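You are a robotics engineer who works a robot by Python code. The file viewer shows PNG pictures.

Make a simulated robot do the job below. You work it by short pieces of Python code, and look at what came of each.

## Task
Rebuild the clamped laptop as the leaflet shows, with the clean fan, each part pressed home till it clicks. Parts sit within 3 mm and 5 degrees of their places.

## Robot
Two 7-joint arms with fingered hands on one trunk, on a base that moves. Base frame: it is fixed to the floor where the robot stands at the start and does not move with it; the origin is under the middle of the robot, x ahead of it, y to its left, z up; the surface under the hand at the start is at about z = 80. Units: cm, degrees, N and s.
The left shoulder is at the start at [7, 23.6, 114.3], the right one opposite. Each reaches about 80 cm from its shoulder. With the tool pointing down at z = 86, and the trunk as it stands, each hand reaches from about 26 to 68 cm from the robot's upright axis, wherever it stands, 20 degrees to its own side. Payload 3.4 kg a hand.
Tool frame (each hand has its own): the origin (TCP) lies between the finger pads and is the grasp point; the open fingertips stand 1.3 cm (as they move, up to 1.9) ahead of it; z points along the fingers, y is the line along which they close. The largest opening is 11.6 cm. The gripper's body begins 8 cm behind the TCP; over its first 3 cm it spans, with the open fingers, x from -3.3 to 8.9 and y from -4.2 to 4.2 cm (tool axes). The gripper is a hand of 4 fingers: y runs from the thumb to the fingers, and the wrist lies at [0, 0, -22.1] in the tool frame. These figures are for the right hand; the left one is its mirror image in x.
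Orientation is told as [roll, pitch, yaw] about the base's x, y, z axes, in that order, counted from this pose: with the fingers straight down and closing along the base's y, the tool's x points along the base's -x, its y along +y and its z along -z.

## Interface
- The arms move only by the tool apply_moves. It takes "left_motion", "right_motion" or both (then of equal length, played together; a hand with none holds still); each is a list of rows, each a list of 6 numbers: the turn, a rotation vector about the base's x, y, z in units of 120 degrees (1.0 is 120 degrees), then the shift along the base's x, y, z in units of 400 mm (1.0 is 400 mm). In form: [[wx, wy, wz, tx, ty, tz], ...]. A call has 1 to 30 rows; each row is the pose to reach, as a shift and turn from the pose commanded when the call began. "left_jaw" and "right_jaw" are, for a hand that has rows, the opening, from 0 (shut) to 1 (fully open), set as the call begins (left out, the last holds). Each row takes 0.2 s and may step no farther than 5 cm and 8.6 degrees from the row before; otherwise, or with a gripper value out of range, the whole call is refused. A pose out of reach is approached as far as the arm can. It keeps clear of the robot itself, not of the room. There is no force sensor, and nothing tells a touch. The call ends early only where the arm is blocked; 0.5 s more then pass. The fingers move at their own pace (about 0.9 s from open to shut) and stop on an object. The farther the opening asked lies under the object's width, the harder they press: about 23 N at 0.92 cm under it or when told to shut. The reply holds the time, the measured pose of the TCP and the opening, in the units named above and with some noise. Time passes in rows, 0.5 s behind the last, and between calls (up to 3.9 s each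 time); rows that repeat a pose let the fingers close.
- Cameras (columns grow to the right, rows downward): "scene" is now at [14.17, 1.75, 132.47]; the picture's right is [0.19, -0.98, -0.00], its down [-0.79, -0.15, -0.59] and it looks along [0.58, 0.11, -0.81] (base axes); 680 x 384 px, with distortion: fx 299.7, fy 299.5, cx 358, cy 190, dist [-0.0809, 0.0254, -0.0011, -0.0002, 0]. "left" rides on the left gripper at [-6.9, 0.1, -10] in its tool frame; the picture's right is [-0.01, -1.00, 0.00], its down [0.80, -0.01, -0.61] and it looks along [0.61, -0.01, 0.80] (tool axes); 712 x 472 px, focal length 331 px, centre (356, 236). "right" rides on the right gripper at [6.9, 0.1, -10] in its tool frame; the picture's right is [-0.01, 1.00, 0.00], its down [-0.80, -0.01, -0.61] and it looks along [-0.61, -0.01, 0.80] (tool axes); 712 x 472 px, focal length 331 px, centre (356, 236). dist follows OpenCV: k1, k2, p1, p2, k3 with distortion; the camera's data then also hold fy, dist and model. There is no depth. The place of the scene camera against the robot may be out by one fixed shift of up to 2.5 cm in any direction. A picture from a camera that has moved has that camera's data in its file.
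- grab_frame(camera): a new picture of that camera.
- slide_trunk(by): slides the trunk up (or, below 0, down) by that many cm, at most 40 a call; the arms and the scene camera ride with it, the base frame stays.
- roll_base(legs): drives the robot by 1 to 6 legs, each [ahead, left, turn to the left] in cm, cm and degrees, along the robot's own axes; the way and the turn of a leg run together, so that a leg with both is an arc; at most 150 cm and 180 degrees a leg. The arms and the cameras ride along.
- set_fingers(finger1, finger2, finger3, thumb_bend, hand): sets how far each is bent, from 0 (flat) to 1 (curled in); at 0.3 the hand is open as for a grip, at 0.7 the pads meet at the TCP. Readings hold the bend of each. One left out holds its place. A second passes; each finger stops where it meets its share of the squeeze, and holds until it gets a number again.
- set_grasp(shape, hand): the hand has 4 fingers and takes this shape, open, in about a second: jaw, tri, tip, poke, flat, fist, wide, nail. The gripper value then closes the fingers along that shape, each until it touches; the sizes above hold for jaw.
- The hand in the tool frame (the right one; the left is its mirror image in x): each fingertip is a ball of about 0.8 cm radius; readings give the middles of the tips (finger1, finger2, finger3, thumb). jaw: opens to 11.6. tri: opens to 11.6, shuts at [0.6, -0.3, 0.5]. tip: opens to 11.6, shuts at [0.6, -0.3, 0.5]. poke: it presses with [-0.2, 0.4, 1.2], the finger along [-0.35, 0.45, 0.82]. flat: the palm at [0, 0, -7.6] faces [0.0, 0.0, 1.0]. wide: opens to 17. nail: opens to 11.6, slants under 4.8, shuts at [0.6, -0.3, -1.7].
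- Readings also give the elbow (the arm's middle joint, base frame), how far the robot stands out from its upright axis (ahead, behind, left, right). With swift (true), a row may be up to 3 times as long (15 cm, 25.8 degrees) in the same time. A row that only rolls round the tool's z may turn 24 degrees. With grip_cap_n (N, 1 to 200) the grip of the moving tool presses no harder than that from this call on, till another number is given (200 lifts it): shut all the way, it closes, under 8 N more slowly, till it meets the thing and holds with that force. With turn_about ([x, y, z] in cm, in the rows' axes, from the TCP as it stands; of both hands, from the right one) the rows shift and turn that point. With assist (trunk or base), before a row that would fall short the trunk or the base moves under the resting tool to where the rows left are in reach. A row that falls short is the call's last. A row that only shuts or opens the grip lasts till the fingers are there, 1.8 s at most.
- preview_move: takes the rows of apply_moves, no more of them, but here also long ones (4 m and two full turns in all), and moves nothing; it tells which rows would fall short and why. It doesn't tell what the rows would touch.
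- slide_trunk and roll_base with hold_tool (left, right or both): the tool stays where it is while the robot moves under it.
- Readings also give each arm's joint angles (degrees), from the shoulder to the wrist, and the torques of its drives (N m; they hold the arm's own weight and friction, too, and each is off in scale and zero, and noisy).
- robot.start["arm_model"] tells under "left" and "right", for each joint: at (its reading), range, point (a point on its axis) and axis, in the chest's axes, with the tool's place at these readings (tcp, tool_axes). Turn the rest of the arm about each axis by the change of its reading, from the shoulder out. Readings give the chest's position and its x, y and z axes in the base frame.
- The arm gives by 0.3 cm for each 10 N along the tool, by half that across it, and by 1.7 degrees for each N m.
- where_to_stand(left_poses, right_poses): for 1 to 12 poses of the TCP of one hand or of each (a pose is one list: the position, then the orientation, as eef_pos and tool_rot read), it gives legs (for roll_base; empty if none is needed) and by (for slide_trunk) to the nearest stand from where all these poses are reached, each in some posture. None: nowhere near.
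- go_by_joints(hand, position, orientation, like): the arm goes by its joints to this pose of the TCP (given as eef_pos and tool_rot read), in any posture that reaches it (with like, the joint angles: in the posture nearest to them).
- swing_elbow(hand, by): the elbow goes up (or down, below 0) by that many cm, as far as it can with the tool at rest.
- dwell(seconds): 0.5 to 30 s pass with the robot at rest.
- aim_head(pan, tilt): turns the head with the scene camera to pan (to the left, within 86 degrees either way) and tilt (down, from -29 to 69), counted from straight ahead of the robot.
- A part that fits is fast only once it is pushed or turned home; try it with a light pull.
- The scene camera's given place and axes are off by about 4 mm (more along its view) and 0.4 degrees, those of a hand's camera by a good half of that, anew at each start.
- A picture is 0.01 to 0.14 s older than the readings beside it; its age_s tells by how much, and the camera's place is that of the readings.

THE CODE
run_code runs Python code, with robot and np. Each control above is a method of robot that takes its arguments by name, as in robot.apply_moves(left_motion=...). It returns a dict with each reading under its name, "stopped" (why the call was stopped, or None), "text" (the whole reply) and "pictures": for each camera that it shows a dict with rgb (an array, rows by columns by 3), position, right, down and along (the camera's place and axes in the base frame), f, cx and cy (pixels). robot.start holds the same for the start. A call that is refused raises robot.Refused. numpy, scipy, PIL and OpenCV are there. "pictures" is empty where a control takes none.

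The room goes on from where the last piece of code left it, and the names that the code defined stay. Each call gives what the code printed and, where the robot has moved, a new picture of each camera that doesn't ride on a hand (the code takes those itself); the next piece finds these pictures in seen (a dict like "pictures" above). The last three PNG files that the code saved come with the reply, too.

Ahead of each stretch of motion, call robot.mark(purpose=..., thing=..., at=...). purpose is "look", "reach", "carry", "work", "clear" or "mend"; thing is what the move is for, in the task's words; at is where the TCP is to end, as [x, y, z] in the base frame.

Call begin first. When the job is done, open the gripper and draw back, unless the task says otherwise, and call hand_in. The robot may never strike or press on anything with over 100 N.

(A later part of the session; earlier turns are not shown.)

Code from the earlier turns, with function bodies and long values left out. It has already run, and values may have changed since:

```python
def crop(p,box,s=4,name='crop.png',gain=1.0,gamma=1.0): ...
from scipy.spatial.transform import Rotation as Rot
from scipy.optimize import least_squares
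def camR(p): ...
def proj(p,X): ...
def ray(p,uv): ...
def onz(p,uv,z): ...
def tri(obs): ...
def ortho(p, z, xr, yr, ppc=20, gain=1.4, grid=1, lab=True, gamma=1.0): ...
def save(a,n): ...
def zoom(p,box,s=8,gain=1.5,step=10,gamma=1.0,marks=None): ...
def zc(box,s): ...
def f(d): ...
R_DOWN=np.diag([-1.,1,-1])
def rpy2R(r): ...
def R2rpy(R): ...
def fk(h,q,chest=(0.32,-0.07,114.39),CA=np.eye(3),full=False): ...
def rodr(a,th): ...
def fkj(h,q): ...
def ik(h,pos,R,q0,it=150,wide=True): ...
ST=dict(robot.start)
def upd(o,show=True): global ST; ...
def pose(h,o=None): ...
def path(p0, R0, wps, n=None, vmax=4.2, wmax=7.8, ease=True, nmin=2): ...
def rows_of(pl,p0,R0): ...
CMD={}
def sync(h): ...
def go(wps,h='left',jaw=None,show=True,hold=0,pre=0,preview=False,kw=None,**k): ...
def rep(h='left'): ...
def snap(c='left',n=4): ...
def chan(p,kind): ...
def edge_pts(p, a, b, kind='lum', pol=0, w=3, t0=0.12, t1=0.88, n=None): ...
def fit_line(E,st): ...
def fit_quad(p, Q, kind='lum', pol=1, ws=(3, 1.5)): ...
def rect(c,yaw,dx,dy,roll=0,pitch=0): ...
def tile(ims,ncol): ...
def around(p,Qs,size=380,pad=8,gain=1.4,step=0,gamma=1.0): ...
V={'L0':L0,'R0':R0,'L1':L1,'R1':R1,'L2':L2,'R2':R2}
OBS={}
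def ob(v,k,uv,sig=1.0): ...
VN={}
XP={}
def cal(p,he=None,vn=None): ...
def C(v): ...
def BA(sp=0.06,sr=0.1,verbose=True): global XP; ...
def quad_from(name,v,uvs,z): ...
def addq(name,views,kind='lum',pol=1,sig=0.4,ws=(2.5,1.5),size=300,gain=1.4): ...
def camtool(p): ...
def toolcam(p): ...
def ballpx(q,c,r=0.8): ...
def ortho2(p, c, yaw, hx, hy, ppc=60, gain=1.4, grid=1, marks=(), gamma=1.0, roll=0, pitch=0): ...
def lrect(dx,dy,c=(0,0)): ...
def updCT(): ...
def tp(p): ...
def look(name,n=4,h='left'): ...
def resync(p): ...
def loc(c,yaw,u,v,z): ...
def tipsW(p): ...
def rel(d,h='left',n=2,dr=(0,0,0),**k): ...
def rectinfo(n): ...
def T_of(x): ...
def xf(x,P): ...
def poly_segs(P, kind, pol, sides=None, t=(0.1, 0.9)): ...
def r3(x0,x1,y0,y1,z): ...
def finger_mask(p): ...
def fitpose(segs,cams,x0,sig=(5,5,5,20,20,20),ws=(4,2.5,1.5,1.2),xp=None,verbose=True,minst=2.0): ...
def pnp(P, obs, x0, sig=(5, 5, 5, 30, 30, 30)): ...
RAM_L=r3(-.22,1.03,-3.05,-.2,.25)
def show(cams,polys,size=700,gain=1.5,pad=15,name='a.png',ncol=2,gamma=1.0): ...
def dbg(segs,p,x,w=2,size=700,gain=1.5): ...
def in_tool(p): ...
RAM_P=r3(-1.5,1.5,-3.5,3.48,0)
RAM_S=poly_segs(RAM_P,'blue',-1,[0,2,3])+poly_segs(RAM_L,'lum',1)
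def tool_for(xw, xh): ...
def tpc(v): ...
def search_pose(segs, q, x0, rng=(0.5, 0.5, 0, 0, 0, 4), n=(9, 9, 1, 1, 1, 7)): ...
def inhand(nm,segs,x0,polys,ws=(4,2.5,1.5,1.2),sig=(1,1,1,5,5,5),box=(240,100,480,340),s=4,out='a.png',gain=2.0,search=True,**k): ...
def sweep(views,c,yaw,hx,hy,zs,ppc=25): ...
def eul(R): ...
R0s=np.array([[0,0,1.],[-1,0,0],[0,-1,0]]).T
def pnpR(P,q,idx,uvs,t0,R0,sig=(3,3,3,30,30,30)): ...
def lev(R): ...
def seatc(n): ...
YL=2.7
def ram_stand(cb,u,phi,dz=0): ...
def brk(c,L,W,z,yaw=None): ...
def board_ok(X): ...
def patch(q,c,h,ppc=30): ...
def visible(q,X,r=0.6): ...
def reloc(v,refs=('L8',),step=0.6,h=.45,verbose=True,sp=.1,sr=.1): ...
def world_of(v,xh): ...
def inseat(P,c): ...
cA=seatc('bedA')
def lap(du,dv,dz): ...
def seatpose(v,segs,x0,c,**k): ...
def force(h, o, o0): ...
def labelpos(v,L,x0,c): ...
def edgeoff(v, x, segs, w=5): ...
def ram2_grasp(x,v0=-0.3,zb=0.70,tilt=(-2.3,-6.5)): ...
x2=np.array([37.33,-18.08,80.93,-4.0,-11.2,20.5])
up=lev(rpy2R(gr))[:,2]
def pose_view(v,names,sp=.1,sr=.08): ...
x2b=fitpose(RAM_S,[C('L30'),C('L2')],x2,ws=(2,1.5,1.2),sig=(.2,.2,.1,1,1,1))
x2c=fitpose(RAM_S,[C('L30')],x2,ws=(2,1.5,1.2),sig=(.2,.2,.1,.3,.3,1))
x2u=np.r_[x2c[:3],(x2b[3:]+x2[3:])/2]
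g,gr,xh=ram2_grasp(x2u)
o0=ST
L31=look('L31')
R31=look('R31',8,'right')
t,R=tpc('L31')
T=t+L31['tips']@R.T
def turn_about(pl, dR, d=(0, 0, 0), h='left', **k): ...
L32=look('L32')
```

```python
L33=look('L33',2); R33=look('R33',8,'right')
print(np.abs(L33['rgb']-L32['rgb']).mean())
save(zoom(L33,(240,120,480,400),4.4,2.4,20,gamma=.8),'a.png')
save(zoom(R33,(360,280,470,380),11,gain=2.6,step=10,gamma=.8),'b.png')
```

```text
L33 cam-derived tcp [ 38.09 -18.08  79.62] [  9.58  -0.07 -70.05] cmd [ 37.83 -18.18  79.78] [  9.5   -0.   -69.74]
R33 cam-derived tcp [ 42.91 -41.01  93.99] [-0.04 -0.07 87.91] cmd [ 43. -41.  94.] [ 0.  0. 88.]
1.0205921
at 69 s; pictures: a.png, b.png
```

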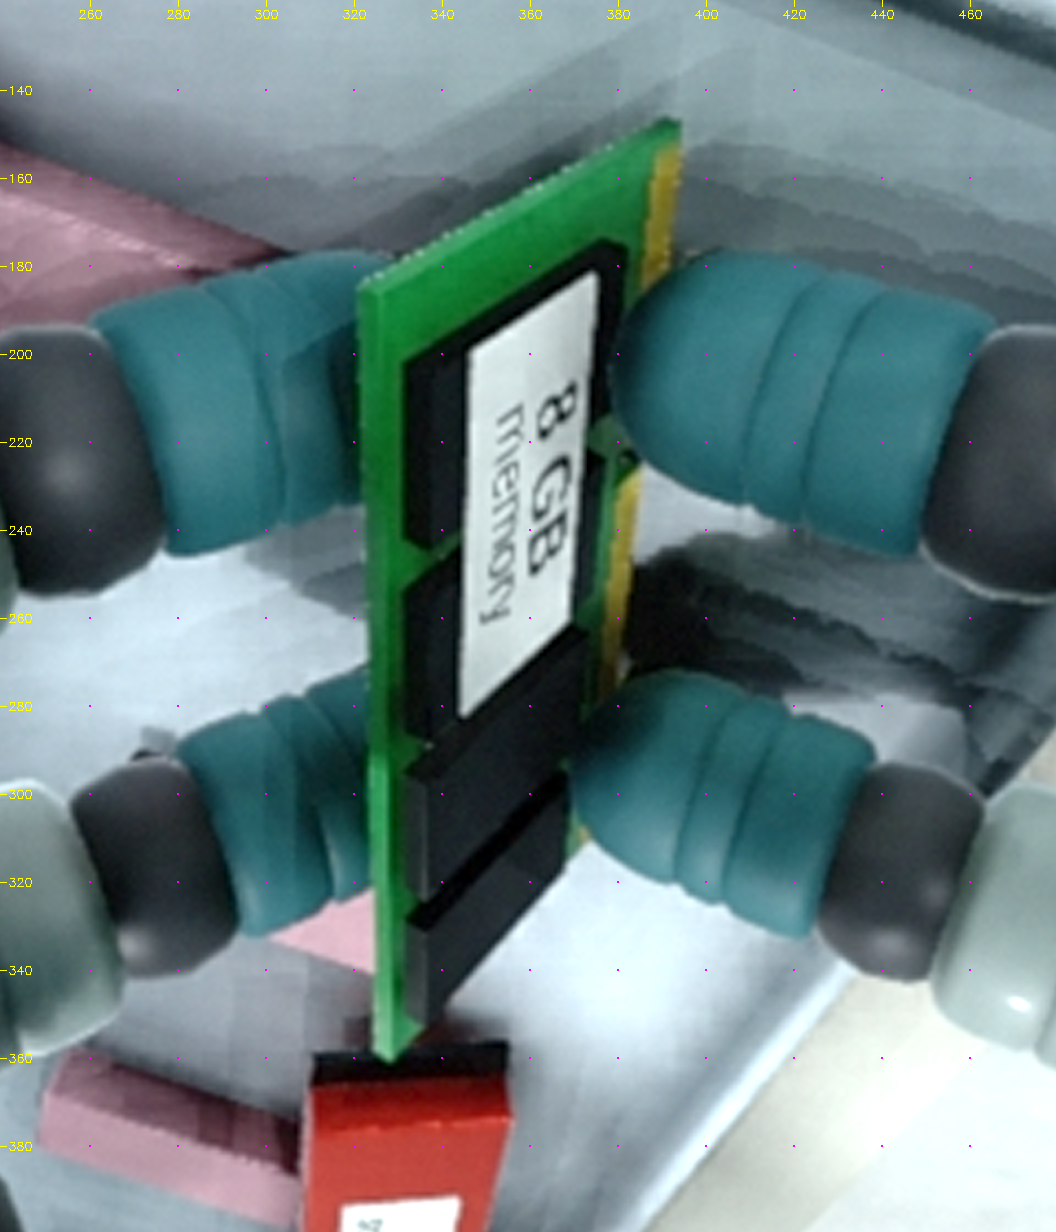

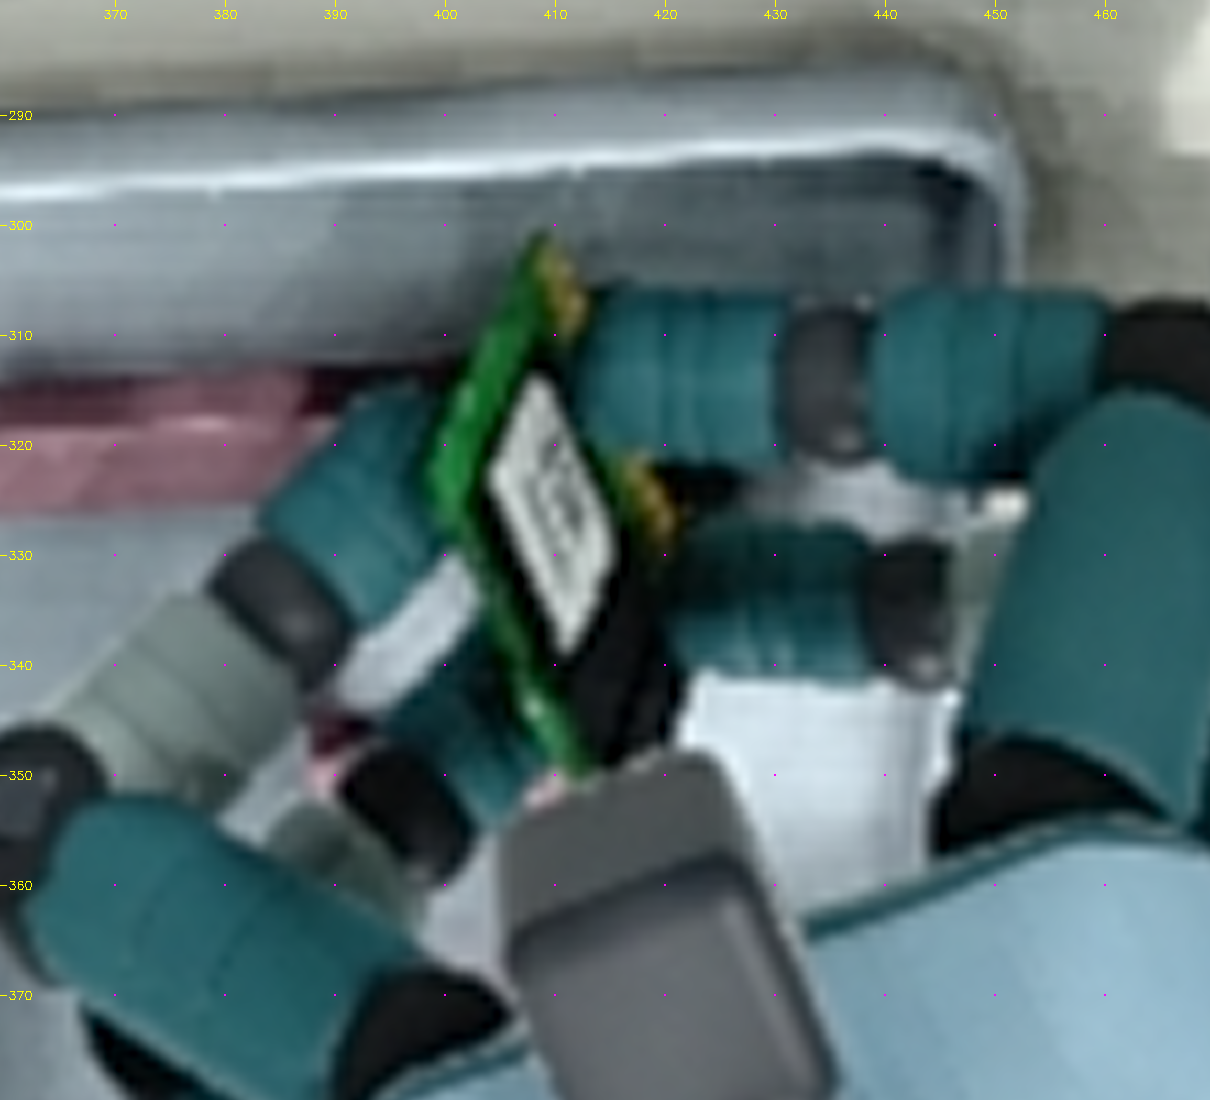

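```python
zq=zc((240,120),4.4)
def rampts(q,pts,t0,R0):
    P=np.array([p for p,u in pts],float); return pnpR(P,q,list(range(len(P))),np.array([u for p,u in pts]),t0,R0)
R1s=Rot.from_euler('xyz',[0,-52,90],degrees=True).as_matrix()
Rr,tr=rampts(in_tool(L33),[(RAM_L[1],zq(470,350)),(RAM_L[2],zq(597,270)),(RAM_L[0],zq(460,718)),([1.5,-3.5,0],zq(381,288)),([1.5,-3.5,-.12],zq(359,286)),([-1.5,-3.5,0],zq(682,122)),([1.5,3.48,0],zq(393,1061))],[0,0,2],R1s)
xh=np.r_[tr,eul(Rr)]; print(xh.round(2),xf(xh,RAM_P).round(2)); print(((L33['tips']@R_DOWN-tr)@Rr).round(2))
robot.mark(purpose='carry',thing='second memory module',at=[37.8,-18.2,82.3])
rel([0,0,2.6],n=4)
L34=look('L34'); qt=in_tool(L34)
save(zoom(L34,(240,120,480,400),4,2.4,20,gamma=.8,marks=[proj(qt,xf(xh,P)) for P in (RAM_P,RAM_L)]),'a.png')
```

```text
t [-0.27  0.16  1.97] rot [ 1.2  0.1 -1.7] sd [0.02 0.01 0.03 0.36 0.24 0.15] res [ 0.1 -0.4  0.2 -0.6  0.2 -0.1 -0.7  0.9  0.4 -0.3 -0.1  0.4 -0.2  0.1]
[ -0.27   0.16   1.97   0.15 -53.17  88.17] [[-3.72  1.16  3.17]
 [ 3.25  0.95  3.16]
 [ 3.2  -0.84  0.76]
 [-3.78 -0.63  0.77]]
[[ 0.72 -2.19 -0.94]
 [ 0.65  1.69 -0.75]
 [-0.73  1.57  1.05]
 [-0.76 -2.22  1.03]]
t 70.7 stop None | pos [37.89, -18.18, 82.3] [9.5, 0.0, -70.1] err [ 0.06 -0.   -0.08] w 0.4 
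   q [93.0, -13.0, -109.8, 101.2, -98.3, 75.9, -44.1] tau [7.57, 0.79, 6.68, 1.18, 0.12, -0.03, -0.21] 
   bend [0.75, 0.75, 0.75, 0.51] tips [[-1.96, 1.04, -2.01], [1.83, 0.91, -1.91], [1.9, -0.76, -1.91], [-1.87, -0.77, -1.86]]
L34 cam-derived tcp [ 37.99 -18.09  82.36] [  9.56  -0.07 -69.98] cmd [ 37.83 -18.18  82.38] [  9.5   -0.   -69.74]
at 71 s; pictures: scene, a.png
```

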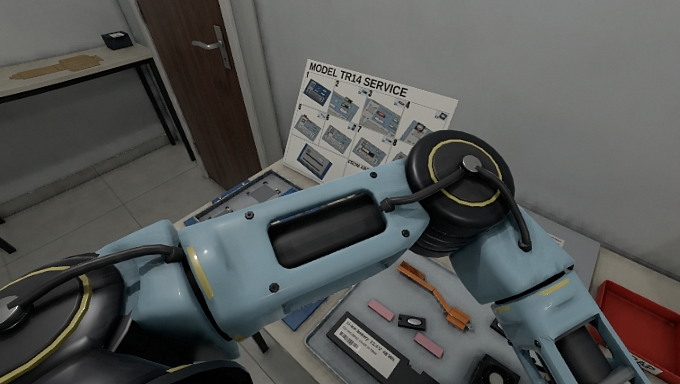

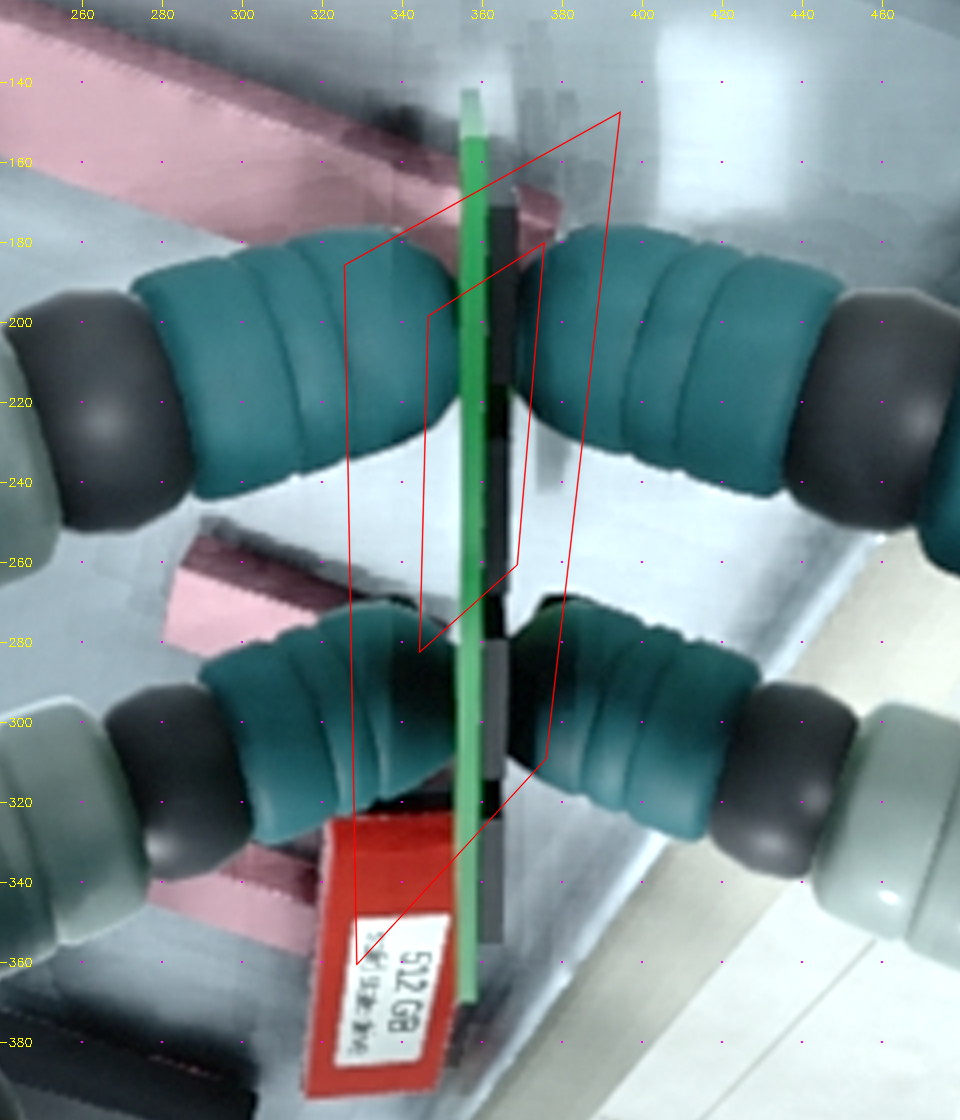

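```python
zq=zc((240,120),4)
Rr,tr=rampts(in_tool(L34),[([1.5,-3.5,0],zq(486,139)),([1.5,-3.5,-.12],zq(460,138)),([-1.5,-3.5,0],zq(479,89)),([-1.5,-3.5,-.12],zq(460,89)),([1.5,3.48,0],zq(476,1002)),([1.5,3.48,-.12],zq(456,1002)),([1.33,-3,.24],zq(518,206)),([1.33,3,.24],zq(502,943)),([1.33,-1.72,.24],zq(514,383)),([1.33,.15,.24],zq(509,639)),([1.33,1.42,.24],zq(505,779)),([1.33,1.72,.24],zq(504,820))],[0,0,2],R0s)
xh=np.r_[tr,eul(Rr)]; print(xh.round(2),(RAM_P@Rr.T+tr).round(2)); print(((L34['tips']@R_DOWN-tr)@Rr).round(2))
```

```text
t [-0.26  0.16  1.46] rot [ 0.1 16.1  0.1] sd [0.01 0.01 0.01 0.26 0.21 0.11] res [-0.9 -1.1  0.9 -0.9 -0.6  0.   0.6  0.  -0.8  0.6  0.5  0.5 -0.1  0.8  0.1 -0.  -0.1  3.  -0.1 -1.1  0.2  0.2  0.3 -2. ]
[ -0.26   0.16   1.46  90.47 -73.92  -0.35] [[-3.19  0.15  3.86]
 [ 3.52  0.16  1.93]
 [ 2.69  0.17 -0.95]
 [-4.02  0.15  0.98]]
[[ 1.15 -1.98 -0.88]
 [ 0.    1.63 -0.76]
 [-0.02  1.7   0.91]
 [ 0.98 -1.93  0.93]]
at 71 s; pictures: none, as the robot has not moved
```

```python
cB=seatc('bedB'); cB[2]=cA[2]
xw=ram_stand(cB+lap(0,-.02,0),1.03,13,1.3)
g,gr=tool_for(xw,xh); print(g,gr)
robot.mark(purpose='carry',thing='second memory module',at=list(g))
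wp=[([38.5,-12,87.5],[5,-2,-52]),([45,18,88.5],[-5,-10,45]),(g+[0,-2,2.2],[gr[0],gr[1],gr[2]-8]),(g,gr)]
go(wp,preview=True)
go(wp,vmax=3.6,kw=dict(grip_cap_n=10))
L35=look('L35'); reloc('L35',('L8','L21','L28'))
q=C('L35'); qt=in_tool(L35)
save(zoom(L35,(240,80,480,400),4,1.8,20,marks=[proj(q,[XP[f'bedB{i}'] for i in range(4)]),proj(qt,xf(xh,RAM_P))]),'a.png')
```

```text
[47.92781741 34.09142265 83.66519194] [-13.61358006 -15.68368241  96.3075972 ]
22 every row is in reach
left fingertips at the last pose, as now bent (base frame): [[46.5, 35.4, 85.9], [47.0, 31.8, 84.8], [48.6, 31.8, 85.2], [48.2, 35.5, 86.2]]
t 75.6 stop None | pos [48.08, 34.2, 83.5] [-13.6, -16.0, 96.4] err [ 0.15  0.11 -0.17] w 0.3 
   q [96.1, 90.9, -116.3, 128.5, -124.4, 77.0, 49.1] tau [3.08, -0.67, 5.72, 2.75, -0.23, 0.0, -0.22] 
   bend [0.75, 0.75, 0.76, 0.52] tips [[-1.85, 0.79, -2.04], [1.88, 0.8, -1.89], [1.91, -0.75, -2.0], [-1.85, -0.59, -1.95]]
L35 cam-derived tcp [48.24 34.36 83.73] [-13.62 -16.11  96.22] cmd [47.93 34.09 83.67] [-13.61 -15.68  96.31]
reloc L35 130 [ 0.025 -0.1   -0.153 -0.057  0.048  0.036] sd [0.016 0.018 0.011 0.078 0.072 0.027] med px 0.11
at 76 s; pictures: scene, a.png
```

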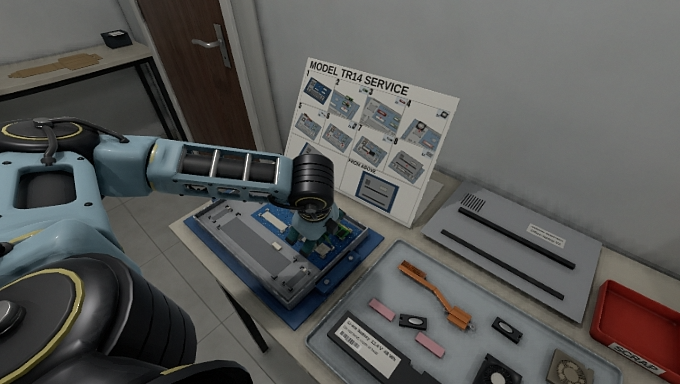

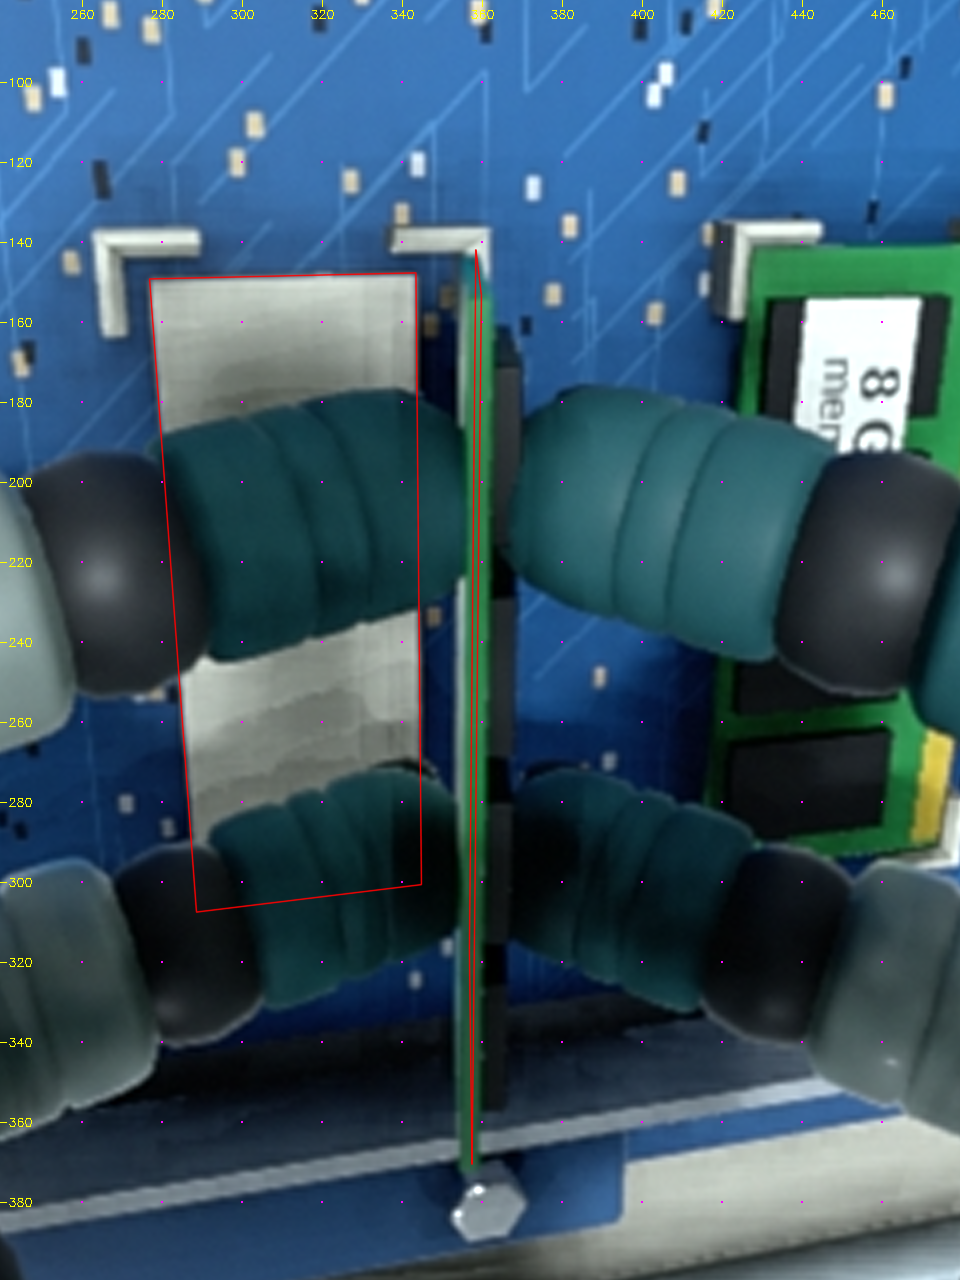

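```python
save(tile([zoom(L35,(335,130,385,180),14,2,10,gamma=.8),zoom(L35,(335,335,385,385),14,2.5,10,gamma=.8),zoom(L35,(335,200,385,250),14,3,10,gamma=.7),zoom(L35,(335,260,385,335),9.3,3,10,gamma=.7)],2),'a.png')
print(inseat(xf(world_of('L35',xh),RAM_P-[0,0,.12]),cB).round(2))
```

```text
[[ 0.69 -3.38  4.11]
 [ 0.7   3.6   4.16]
 [ 1.37  3.62  1.23]
 [ 1.36 -3.36  1.19]]
at 76 s; pictures: a.png
```

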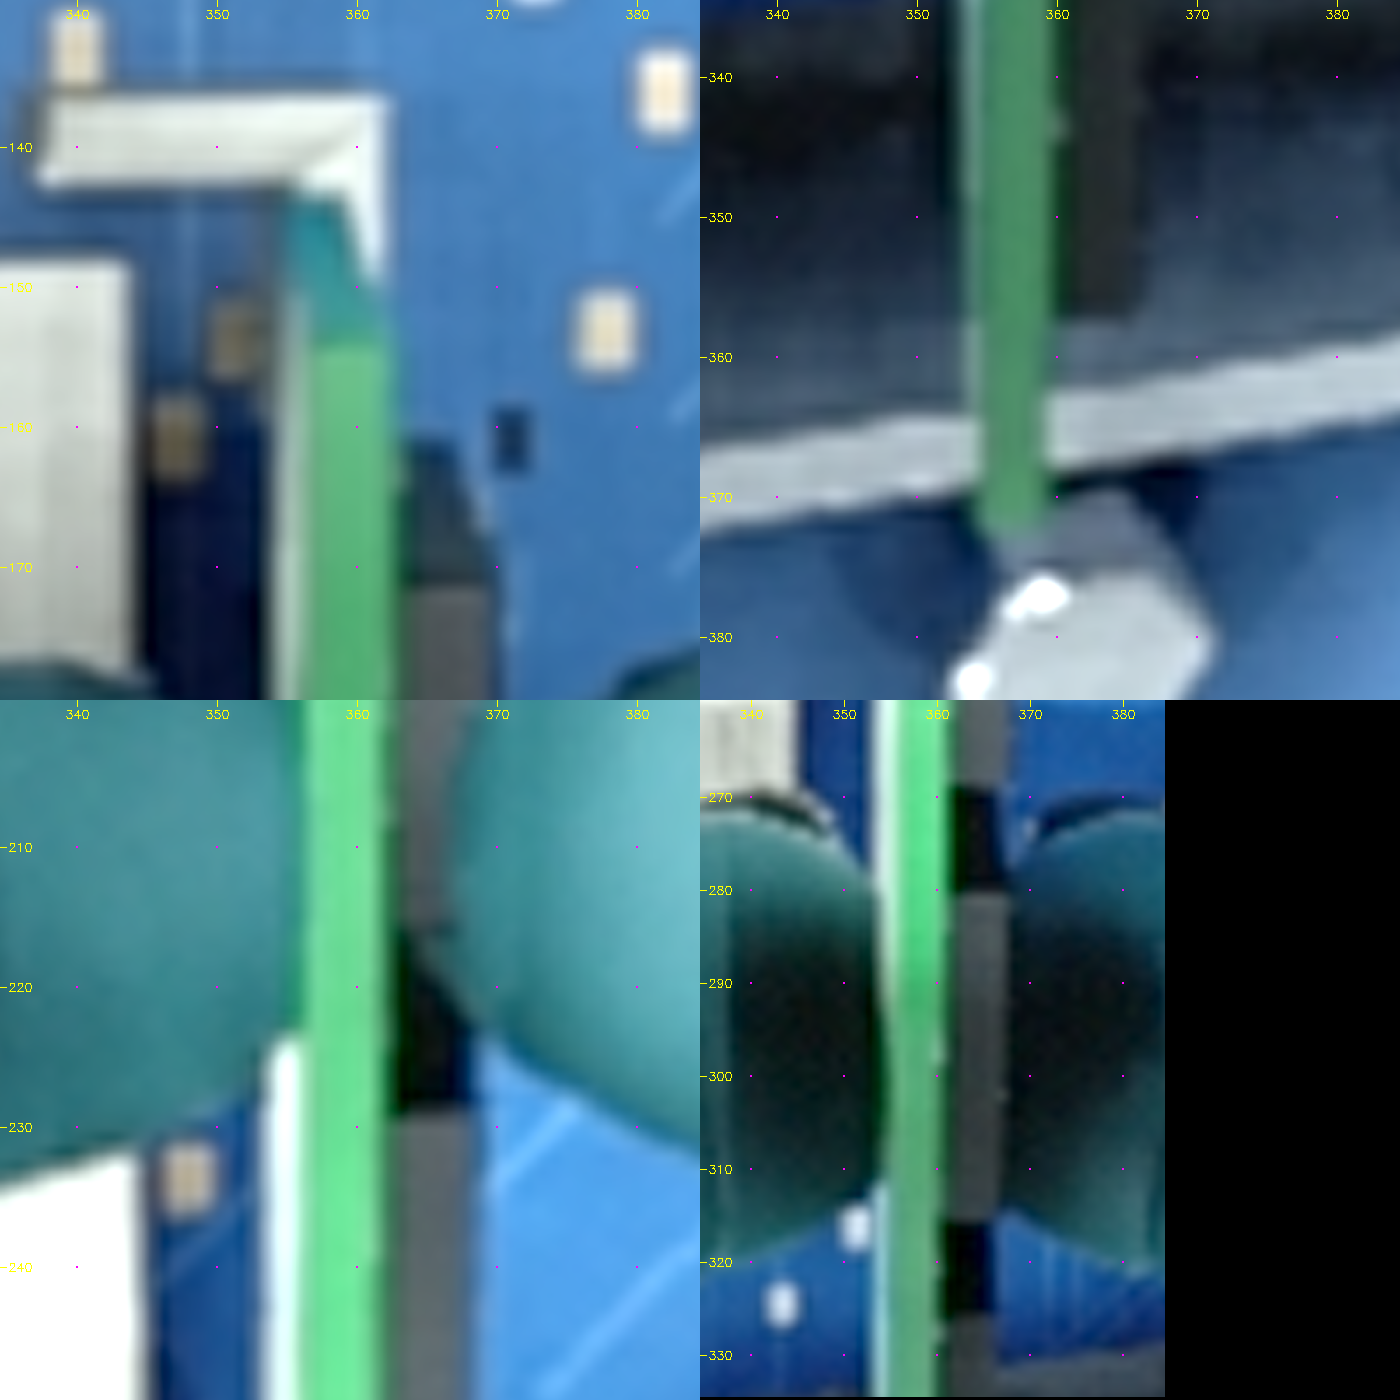

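```python
Rr,tr=rampts(in_tool(L35),[([1.5,-3.49,0.01],(362.4,154.2)),([1.5,-3.49,-.13],(356.8,154.2)),([-1.5,-3.49,0.01],(359,143.5)),([-1.5,-3.49,-.13],(355,143.5)),([1.5,3.49,0.01],(359.2,372)),([1.5,3.49,-.13],(354.2,372)),([1.33,-3.02,.21],(369.5,171.3)),([-.6,-3.02,.21],(367,161)),([1.33,3.02,.21],(365.8,357.2)),([1.33,-1.41,.21],(368.5,229)),([1.33,-.16,.21],(367.5,269)),([1.33,.16,.21],(367.5,280.3)),([1.33,1.41,.21],(366.7,315.5)),([1.33,1.74,.21],(366.5,325.7))],[0,0,2],R0s)
xh=np.r_[tr,eul(Rr)]
E=inseat(xf(world_of('L35',xh),RAM_P-[0,0,.12]),cB); print(E.round(2))
e=E[2:].mean(0); du,dv,dz=1.05-e[0],0.0-e[1],0.03-e[2]; print(du,dv,dz)
p0,Rc=CMD['left']; r0=R2rpy(Rc); o0=ST
go([(p0+lap(du,dv,dz*.45),r0),(p0+lap(du,dv,dz),r0)],n=4,ease=False); print('force',force('left',ST,o0))
L36=look('L36'); reloc('L36',('L8','L21','L28'))
print(inseat(xf(world_of('L36',xh),RAM_P-[0,0,.12]),cB).round(2))
q=C('L36'); qt=in_tool(L36)
save(zoom(L36,(240,100,480,400),4,1.8,20,marks=[proj(q,[XP[f'bedB{i}'] for i in range(4)]),proj(qt,xf(xh,RAM_P))]),'a.png')
```

```text
t [-0.27  0.12  1.5 ] rot [ 0.8 16.6 -0. ] sd [0.01 0.01 0.01 0.24 0.2  0.11] res [ 0.1 -0.1  0.2 -0.1  0.4 -0.2  0.3 -0.2  0.1  0.5  0.9  0.6  0.1  0.4 -0.7  0.2 -0.3  0.1 -0.2  0.5 -0.1  0.7 -0.3 -0.9 -0.3 -0.2 -0.3 -1.4]
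[[ 0.73 -3.39  4.19]
 [ 0.75  3.59  4.18]
 [ 1.39  3.59  1.25]
 [ 1.36 -3.39  1.26]]
-0.3266611471691203 -0.09514444775484465 -1.2232652519120546
t 76.9 stop None | pos [47.73, 34.16, 82.63] [-13.6, -16.0, 96.3] err [0.12 0.18 0.19] w 0.3 
   q [94.5, 90.4, -117.1, 128.5, -126.1, 75.5, 50.6] tau [2.86, 0.14, 5.2, 2.76, 0.12, -0.35, -0.32] 
   bend [0.75, 0.76, 0.76, 0.52] tips [[-1.85, 0.79, -2.04], [1.9, 0.82, -2.02], [1.91, -0.75, -2.0], [-1.85, -0.59, -1.95]]
force [-0.7  0.3  2.3]
L36 cam-derived tcp [47.77 34.05 82.53] [-13.5  -15.97  96.21] cmd [47.61 33.98 82.44] [-13.61 -15.68  96.31]
reloc L36 129 [ 0.136  0.025 -0.041  0.023 -0.007 -0.014] sd [0.013 0.016 0.011 0.076 0.067 0.026] med px 0.1
[[ 0.37 -3.54  3.1 ]
 [ 0.4   3.44  3.08]
 [ 1.03  3.43  0.15]
 [ 1.   -3.55  0.17]]
at 77 s; pictures: scene, a.png
```

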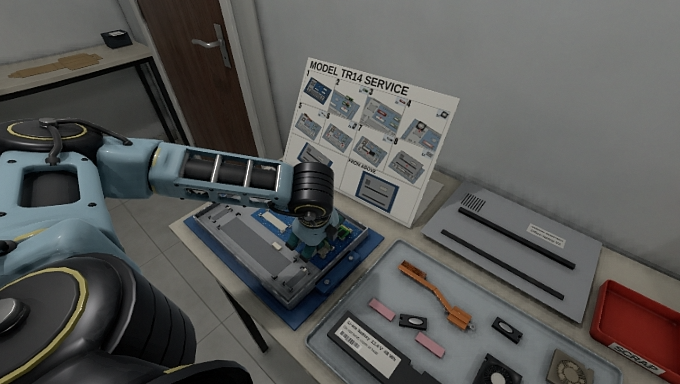

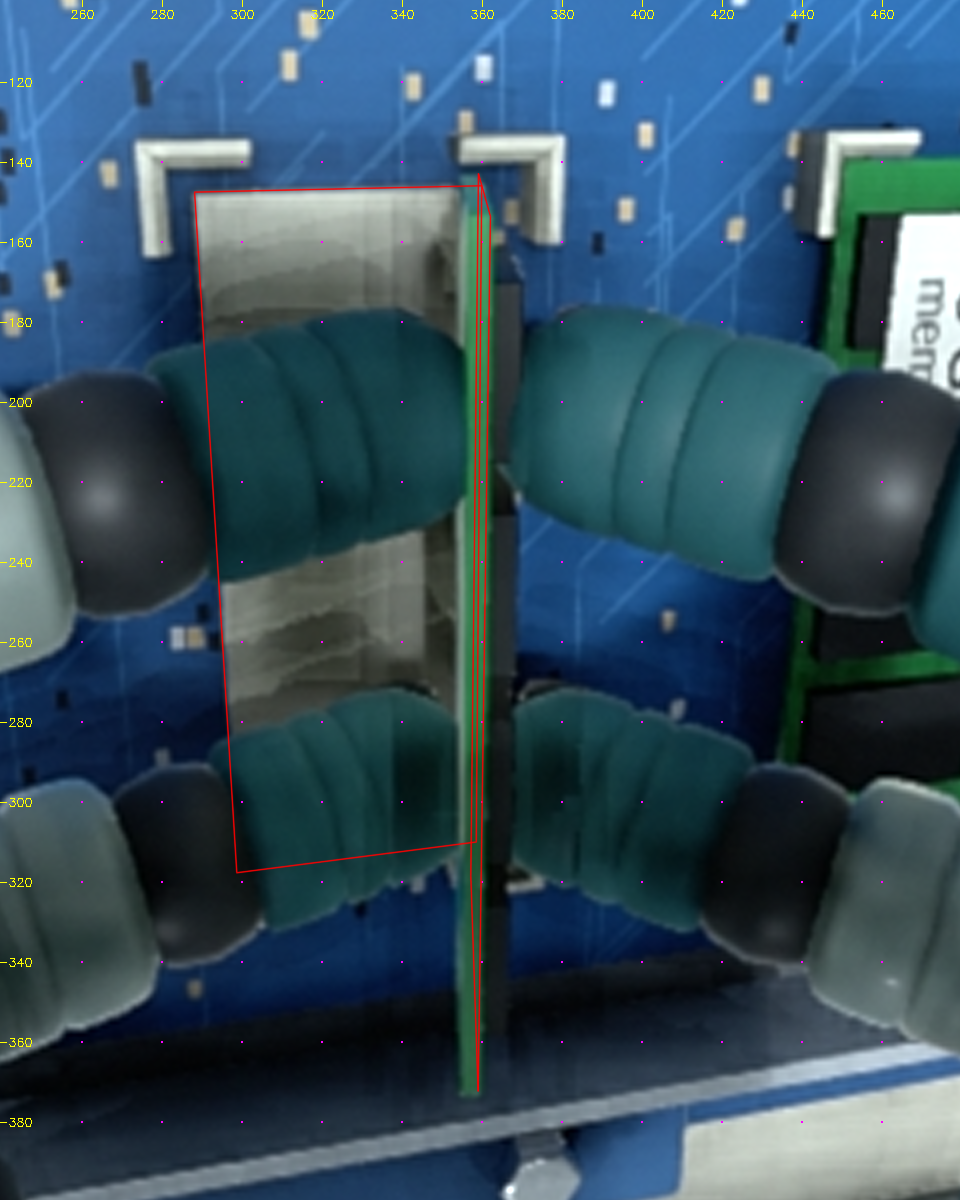

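```python
rel(lap(0.03,0.08,-0.1),n=1); print('force',force('left',ST,o0))
p0,Rc=CMD['left']; r0=R2rpy(Rc)
go([(p0+lap(-.25,0,1.0),r0)],n=2,pre=1,ease=False,jaw=0.09)
L37=look('L37')
rel(lap(-.9,0,0.1),n=3,jaw=0.37)
L38=look('L38'); reloc('L38',('L8','L21','L28'))
save(tile([zoom(v,(220,80,500,380),2.6,1.8,20) for v in (L37,L38)],2),'a.png')
```

```text
t 78.1 stop None | pos [47.76, 34.21, 82.36] [-13.5, -16.1, 96.2] err [0.13 0.15 0.02] w 0.27 
   q [94.3, 90.3, -117.2, 128.3, -126.3, 75.3, 50.6] tau [2.68, -0.6, 5.79, 2.81, -0.08, -0.16, -0.21] 
   bend [0.75, 0.75, 0.76, 0.52] tips [[-1.85, 0.79, -2.04], [1.9, 0.82, -2.02], [1.86, -0.73, -1.88], [-1.85, -0.59, -1.95]]
force [-0.2  0.4  0.8]
t 79.6 stop None | pos [47.39, 34.22, 83.35] [-13.5, -16.1, 96.2] err [0.01 0.17 0.01] w 1.0 
   q [94.9, 91.7, -116.0, 129.7, -125.4, 76.9, 49.7] tau [3.83, -0.06, 5.96, 2.71, -0.08, -0.03, -0.29] 
   bend [0.72, 0.72, 0.72, 0.48] tips [[-1.83, 1.22, -1.75], [1.96, 1.2, -1.81], [1.91, -1.22, -1.84], [-1.88, -1.31, -1.72]]
L37 cam-derived tcp [47.57 34.21 83.37] [-13.49 -16.05  96.24] cmd [47.38 34.05 83.34] [-13.61 -15.68  96.31]
t 80.5 stop None | pos [46.67, 34.13, 83.73] [-13.6, -16.1, 96.2] err [0.19 0.12 0.29] w 4.33 
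   q [94.7, 93.7, -115.7, 131.5, -125.9, 77.4, 49.4] tau [2.79, 0.39, 5.54, 2.85, -0.13, -0.04, -0.24] 
   bend [0.6, 0.59, 0.59, 0.48] tips [[-1.94, 2.73, -1.52], [1.9, 2.7, -1.47], [1.91, -2.71, -1.52], [-1.89, -2.67, -1.44]]
L38 cam-derived tcp [46.73 34.07 83.64] [-13.56 -16.    96.25] cmd [46.48 34.01 83.44] [-13.61 -15.68  96.31]
reloc L38 139 [ 0.068  0.048 -0.111  0.045 -0.01  -0.064] sd [0.014 0.015 0.013 0.062 0.068 0.026] med px 0.11
at 81 s; pictures: scene, a.png
```

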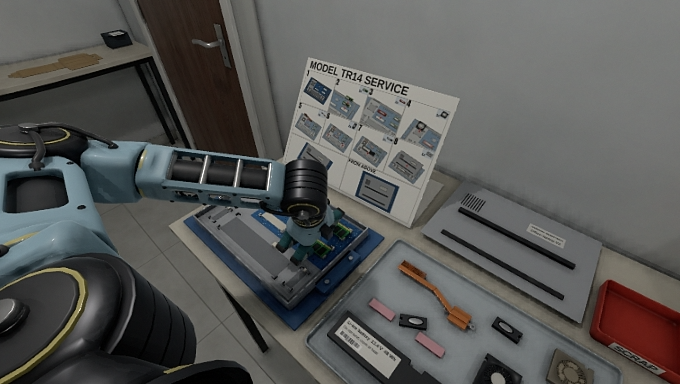

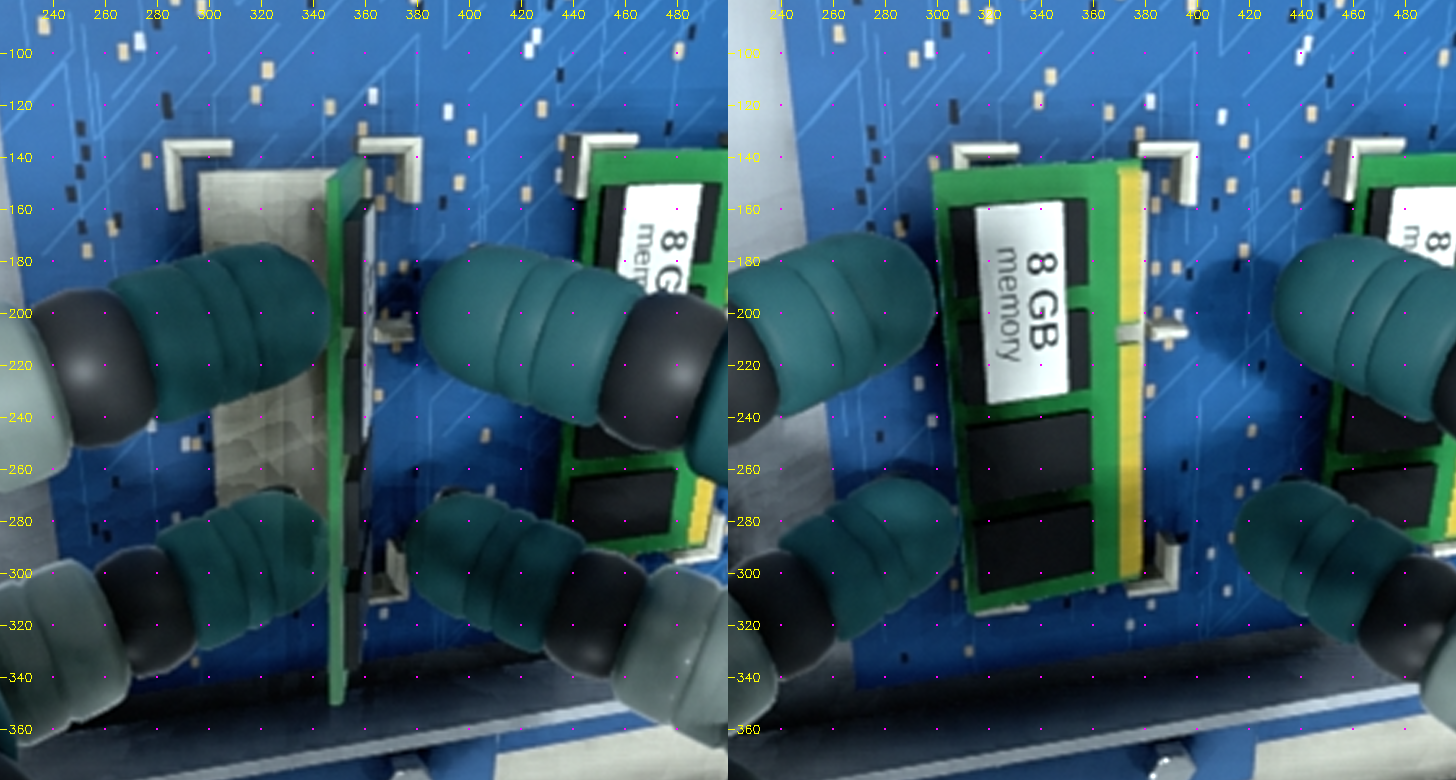

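```python
xs=fitpose(RAM_S,[C('L38')],np.r_[cB+lap(-.5,0,.28),0,-5.5,182.7],sig=(1,1,.05,.5,1,3)); print(inseat(xs[:3],cB),xs[5]-YL)
print(inseat(xf(xs,RAM_P),cB).round(2))
CMD['left']=tpc('L38'); rB=[0,0,90+YL]
robot.mark(purpose='work',thing='second memory module',at=list(cB+lap(-2.9,0,1.22)))
go([(cB+lap(-2.5,0,3.3),rB)],n=3)
upd(robot.set_grasp(shape='jaw',hand='left'),False)
go([(cB+lap(-4.0,0,3.0),rB),(cB+lap(-4.0,0,1.25),rB)],n=4,pre=3,jaw=0.02,ease=False)
L39=look('L39'); reloc('L39',('L8','L21','L28'))
t,R=tpc('L39'); print(inseat(t+L39['tips']@R.T,cB).round(2))
save(zoom(L39,(240,60,520,340),3.6,1.8,20),'a.png')
```

```text
pose [ 46.358  33.309  82.354  -0.682  -7.166 184.204] sd [0.006 0.008 0.021 0.215 0.401 0.141] n 297 rms 0.32
[[-0.34075717 -0.08226962  0.22172199]] 181.5040951209426
[[-1.74 -3.6   0.37]
 [-1.92  3.38  0.45]
 [ 1.06  3.46  0.08]
 [ 1.23 -3.52 -0.01]]
t 81.7 stop None | pos [44.1, 33.2, 85.46] [0.0, 0.0, 92.9] err [-0.1  -0.09  0.03] w 4.33 
   q [102.8, 98.3, -114.4, 124.0, -98.1, 81.2, 29.6] tau [2.79, -1.56, 6.22, 2.03, 0.18, -0.09, -0.26] 
   bend [0.59, 0.59, 0.59, 0.48] tips [[-1.94, 2.73, -1.52], [1.9, 2.7, -1.47], [1.91, -2.71, -1.52], [-1.89, -2.67, -1.44]]
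t 88.4 stop None | pos [42.52, 33.34, 83.44] [0.1, 0.0, 92.9] err [-0.18  0.12  0.06] w 0.13 
   q [99.8, 100.5, -115.8, 125.8, -101.1, 77.9, 29.6] tau [1.47, -0.21, 5.66, 2.63, 0.06, -0.18, -0.19] 
   bend [0.69, 0.69, 0.69, 0.7] tips [[-1.93, 0.89, 0.46], [1.94, 0.95, 0.54], [1.9, -0.9, 0.47], [-1.88, -0.92, 0.44]]
L39 cam-derived tcp [42.65 33.24 83.43] [-0.04  0.03 92.99] cmd [42.7  33.22 83.38] [ 0.   0.  92.7]
reloc L39 98 [ 0.046  0.005 -0.127 -0.017 -0.014 -0.104] sd [0.013 0.015 0.016 0.071 0.074 0.03 ] med px 0.1
[[-4.91  1.95  0.71]
 [-4.96 -1.92  0.63]
 [-3.11 -1.87  0.71]
 [-3.1   1.91  0.73]]
at 88 s; pictures: scene, a.png
```

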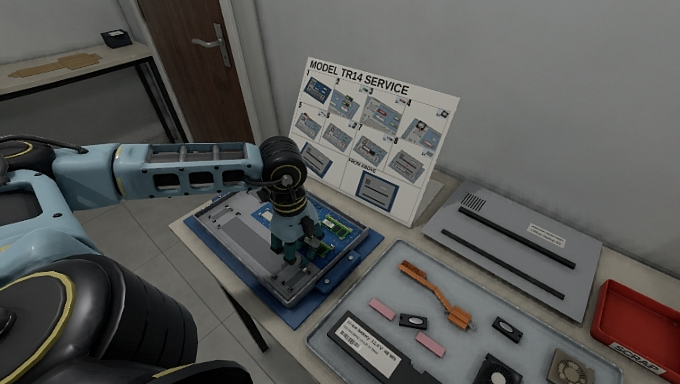

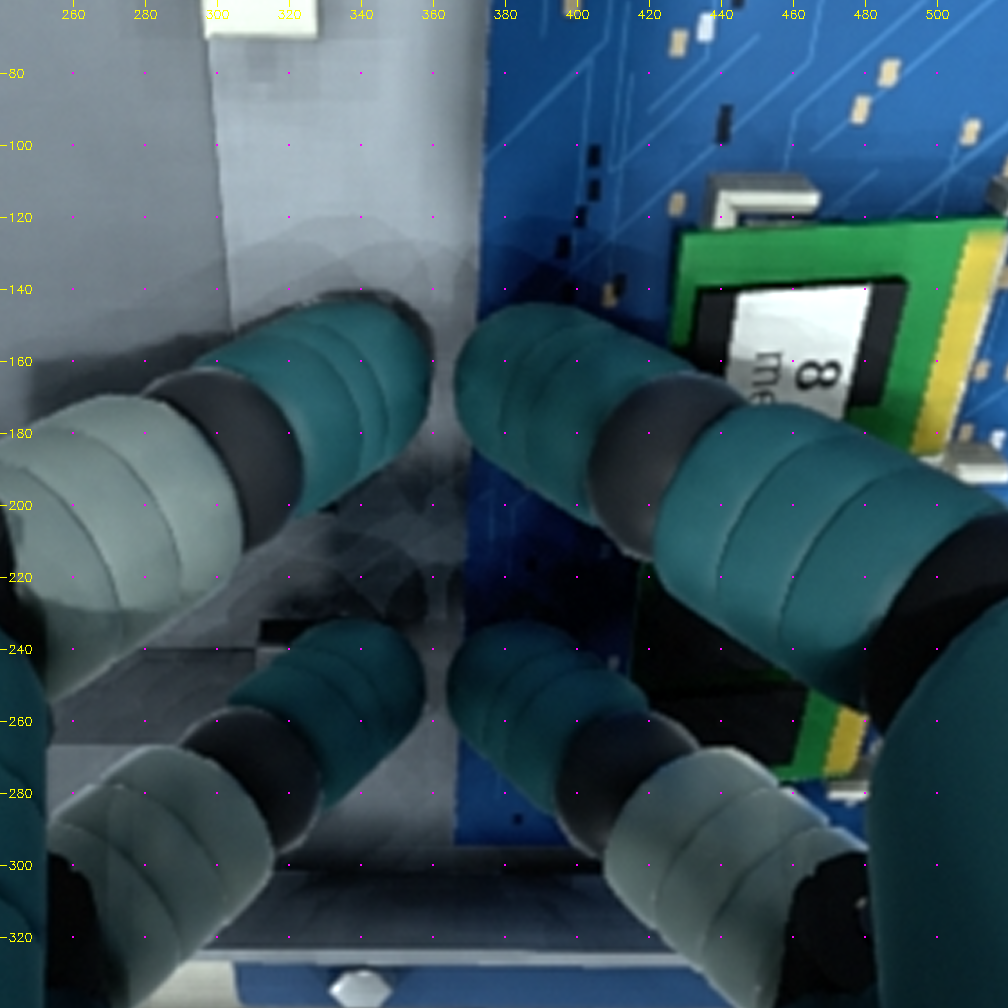

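```python
o0=ST
rel(lap(1.0,0,0),n=4); print('force',force('left',ST,o0))
L40=look('L40'); reloc('L40',('L8','L21','L28'))
t,R=tpc('L40'); print(inseat(t+L40['tips']@R.T,cB).round(2))
xn=np.r_[cB+lap(.08,0,.12),0,0,182.7]
q=C('L40'); save(zoom(L40,(280,60,520,320),4,1.8,20,marks=[proj(q,xf(xn,P)) for P in (RAM_P,RAM_L)]),'a.png')
```

```text
t 89.6 stop None | pos [43.61, 33.4, 83.22] [0.0, 0.0, 93.0] err [-0.09  0.13 -0.16] w 0.22 
   q [99.7, 98.3, -115.7, 123.7, -100.2, 77.4, 29.6] tau [2.07, -0.4, 5.86, 2.36, -0.07, -0.16, -0.29] 
   bend [0.69, 0.69, 0.69, 0.69] tips [[-1.93, 0.89, 0.46], [1.94, 0.95, 0.54], [1.96, -0.93, 0.38], [-1.86, -0.92, 0.4]]
force [-0.4 -0.6 -0.9]
L40 cam-derived tcp [43.72 33.4  83.46] [ 0.02  0.03 92.89] cmd [43.7  33.27 83.38] [ 0.   0.  92.7]
reloc L40 108 [-0.045 -0.073 -0.179 -0.048 -0.002  0.039] sd [0.012 0.014 0.012 0.068 0.064 0.028] med px 0.09
[[-3.91  1.98  0.7 ]
 [-3.96 -1.89  0.62]
 [-2.08 -1.9   0.78]
 [-2.1   1.92  0.76]]
at 90 s; pictures: scene, a.png
```

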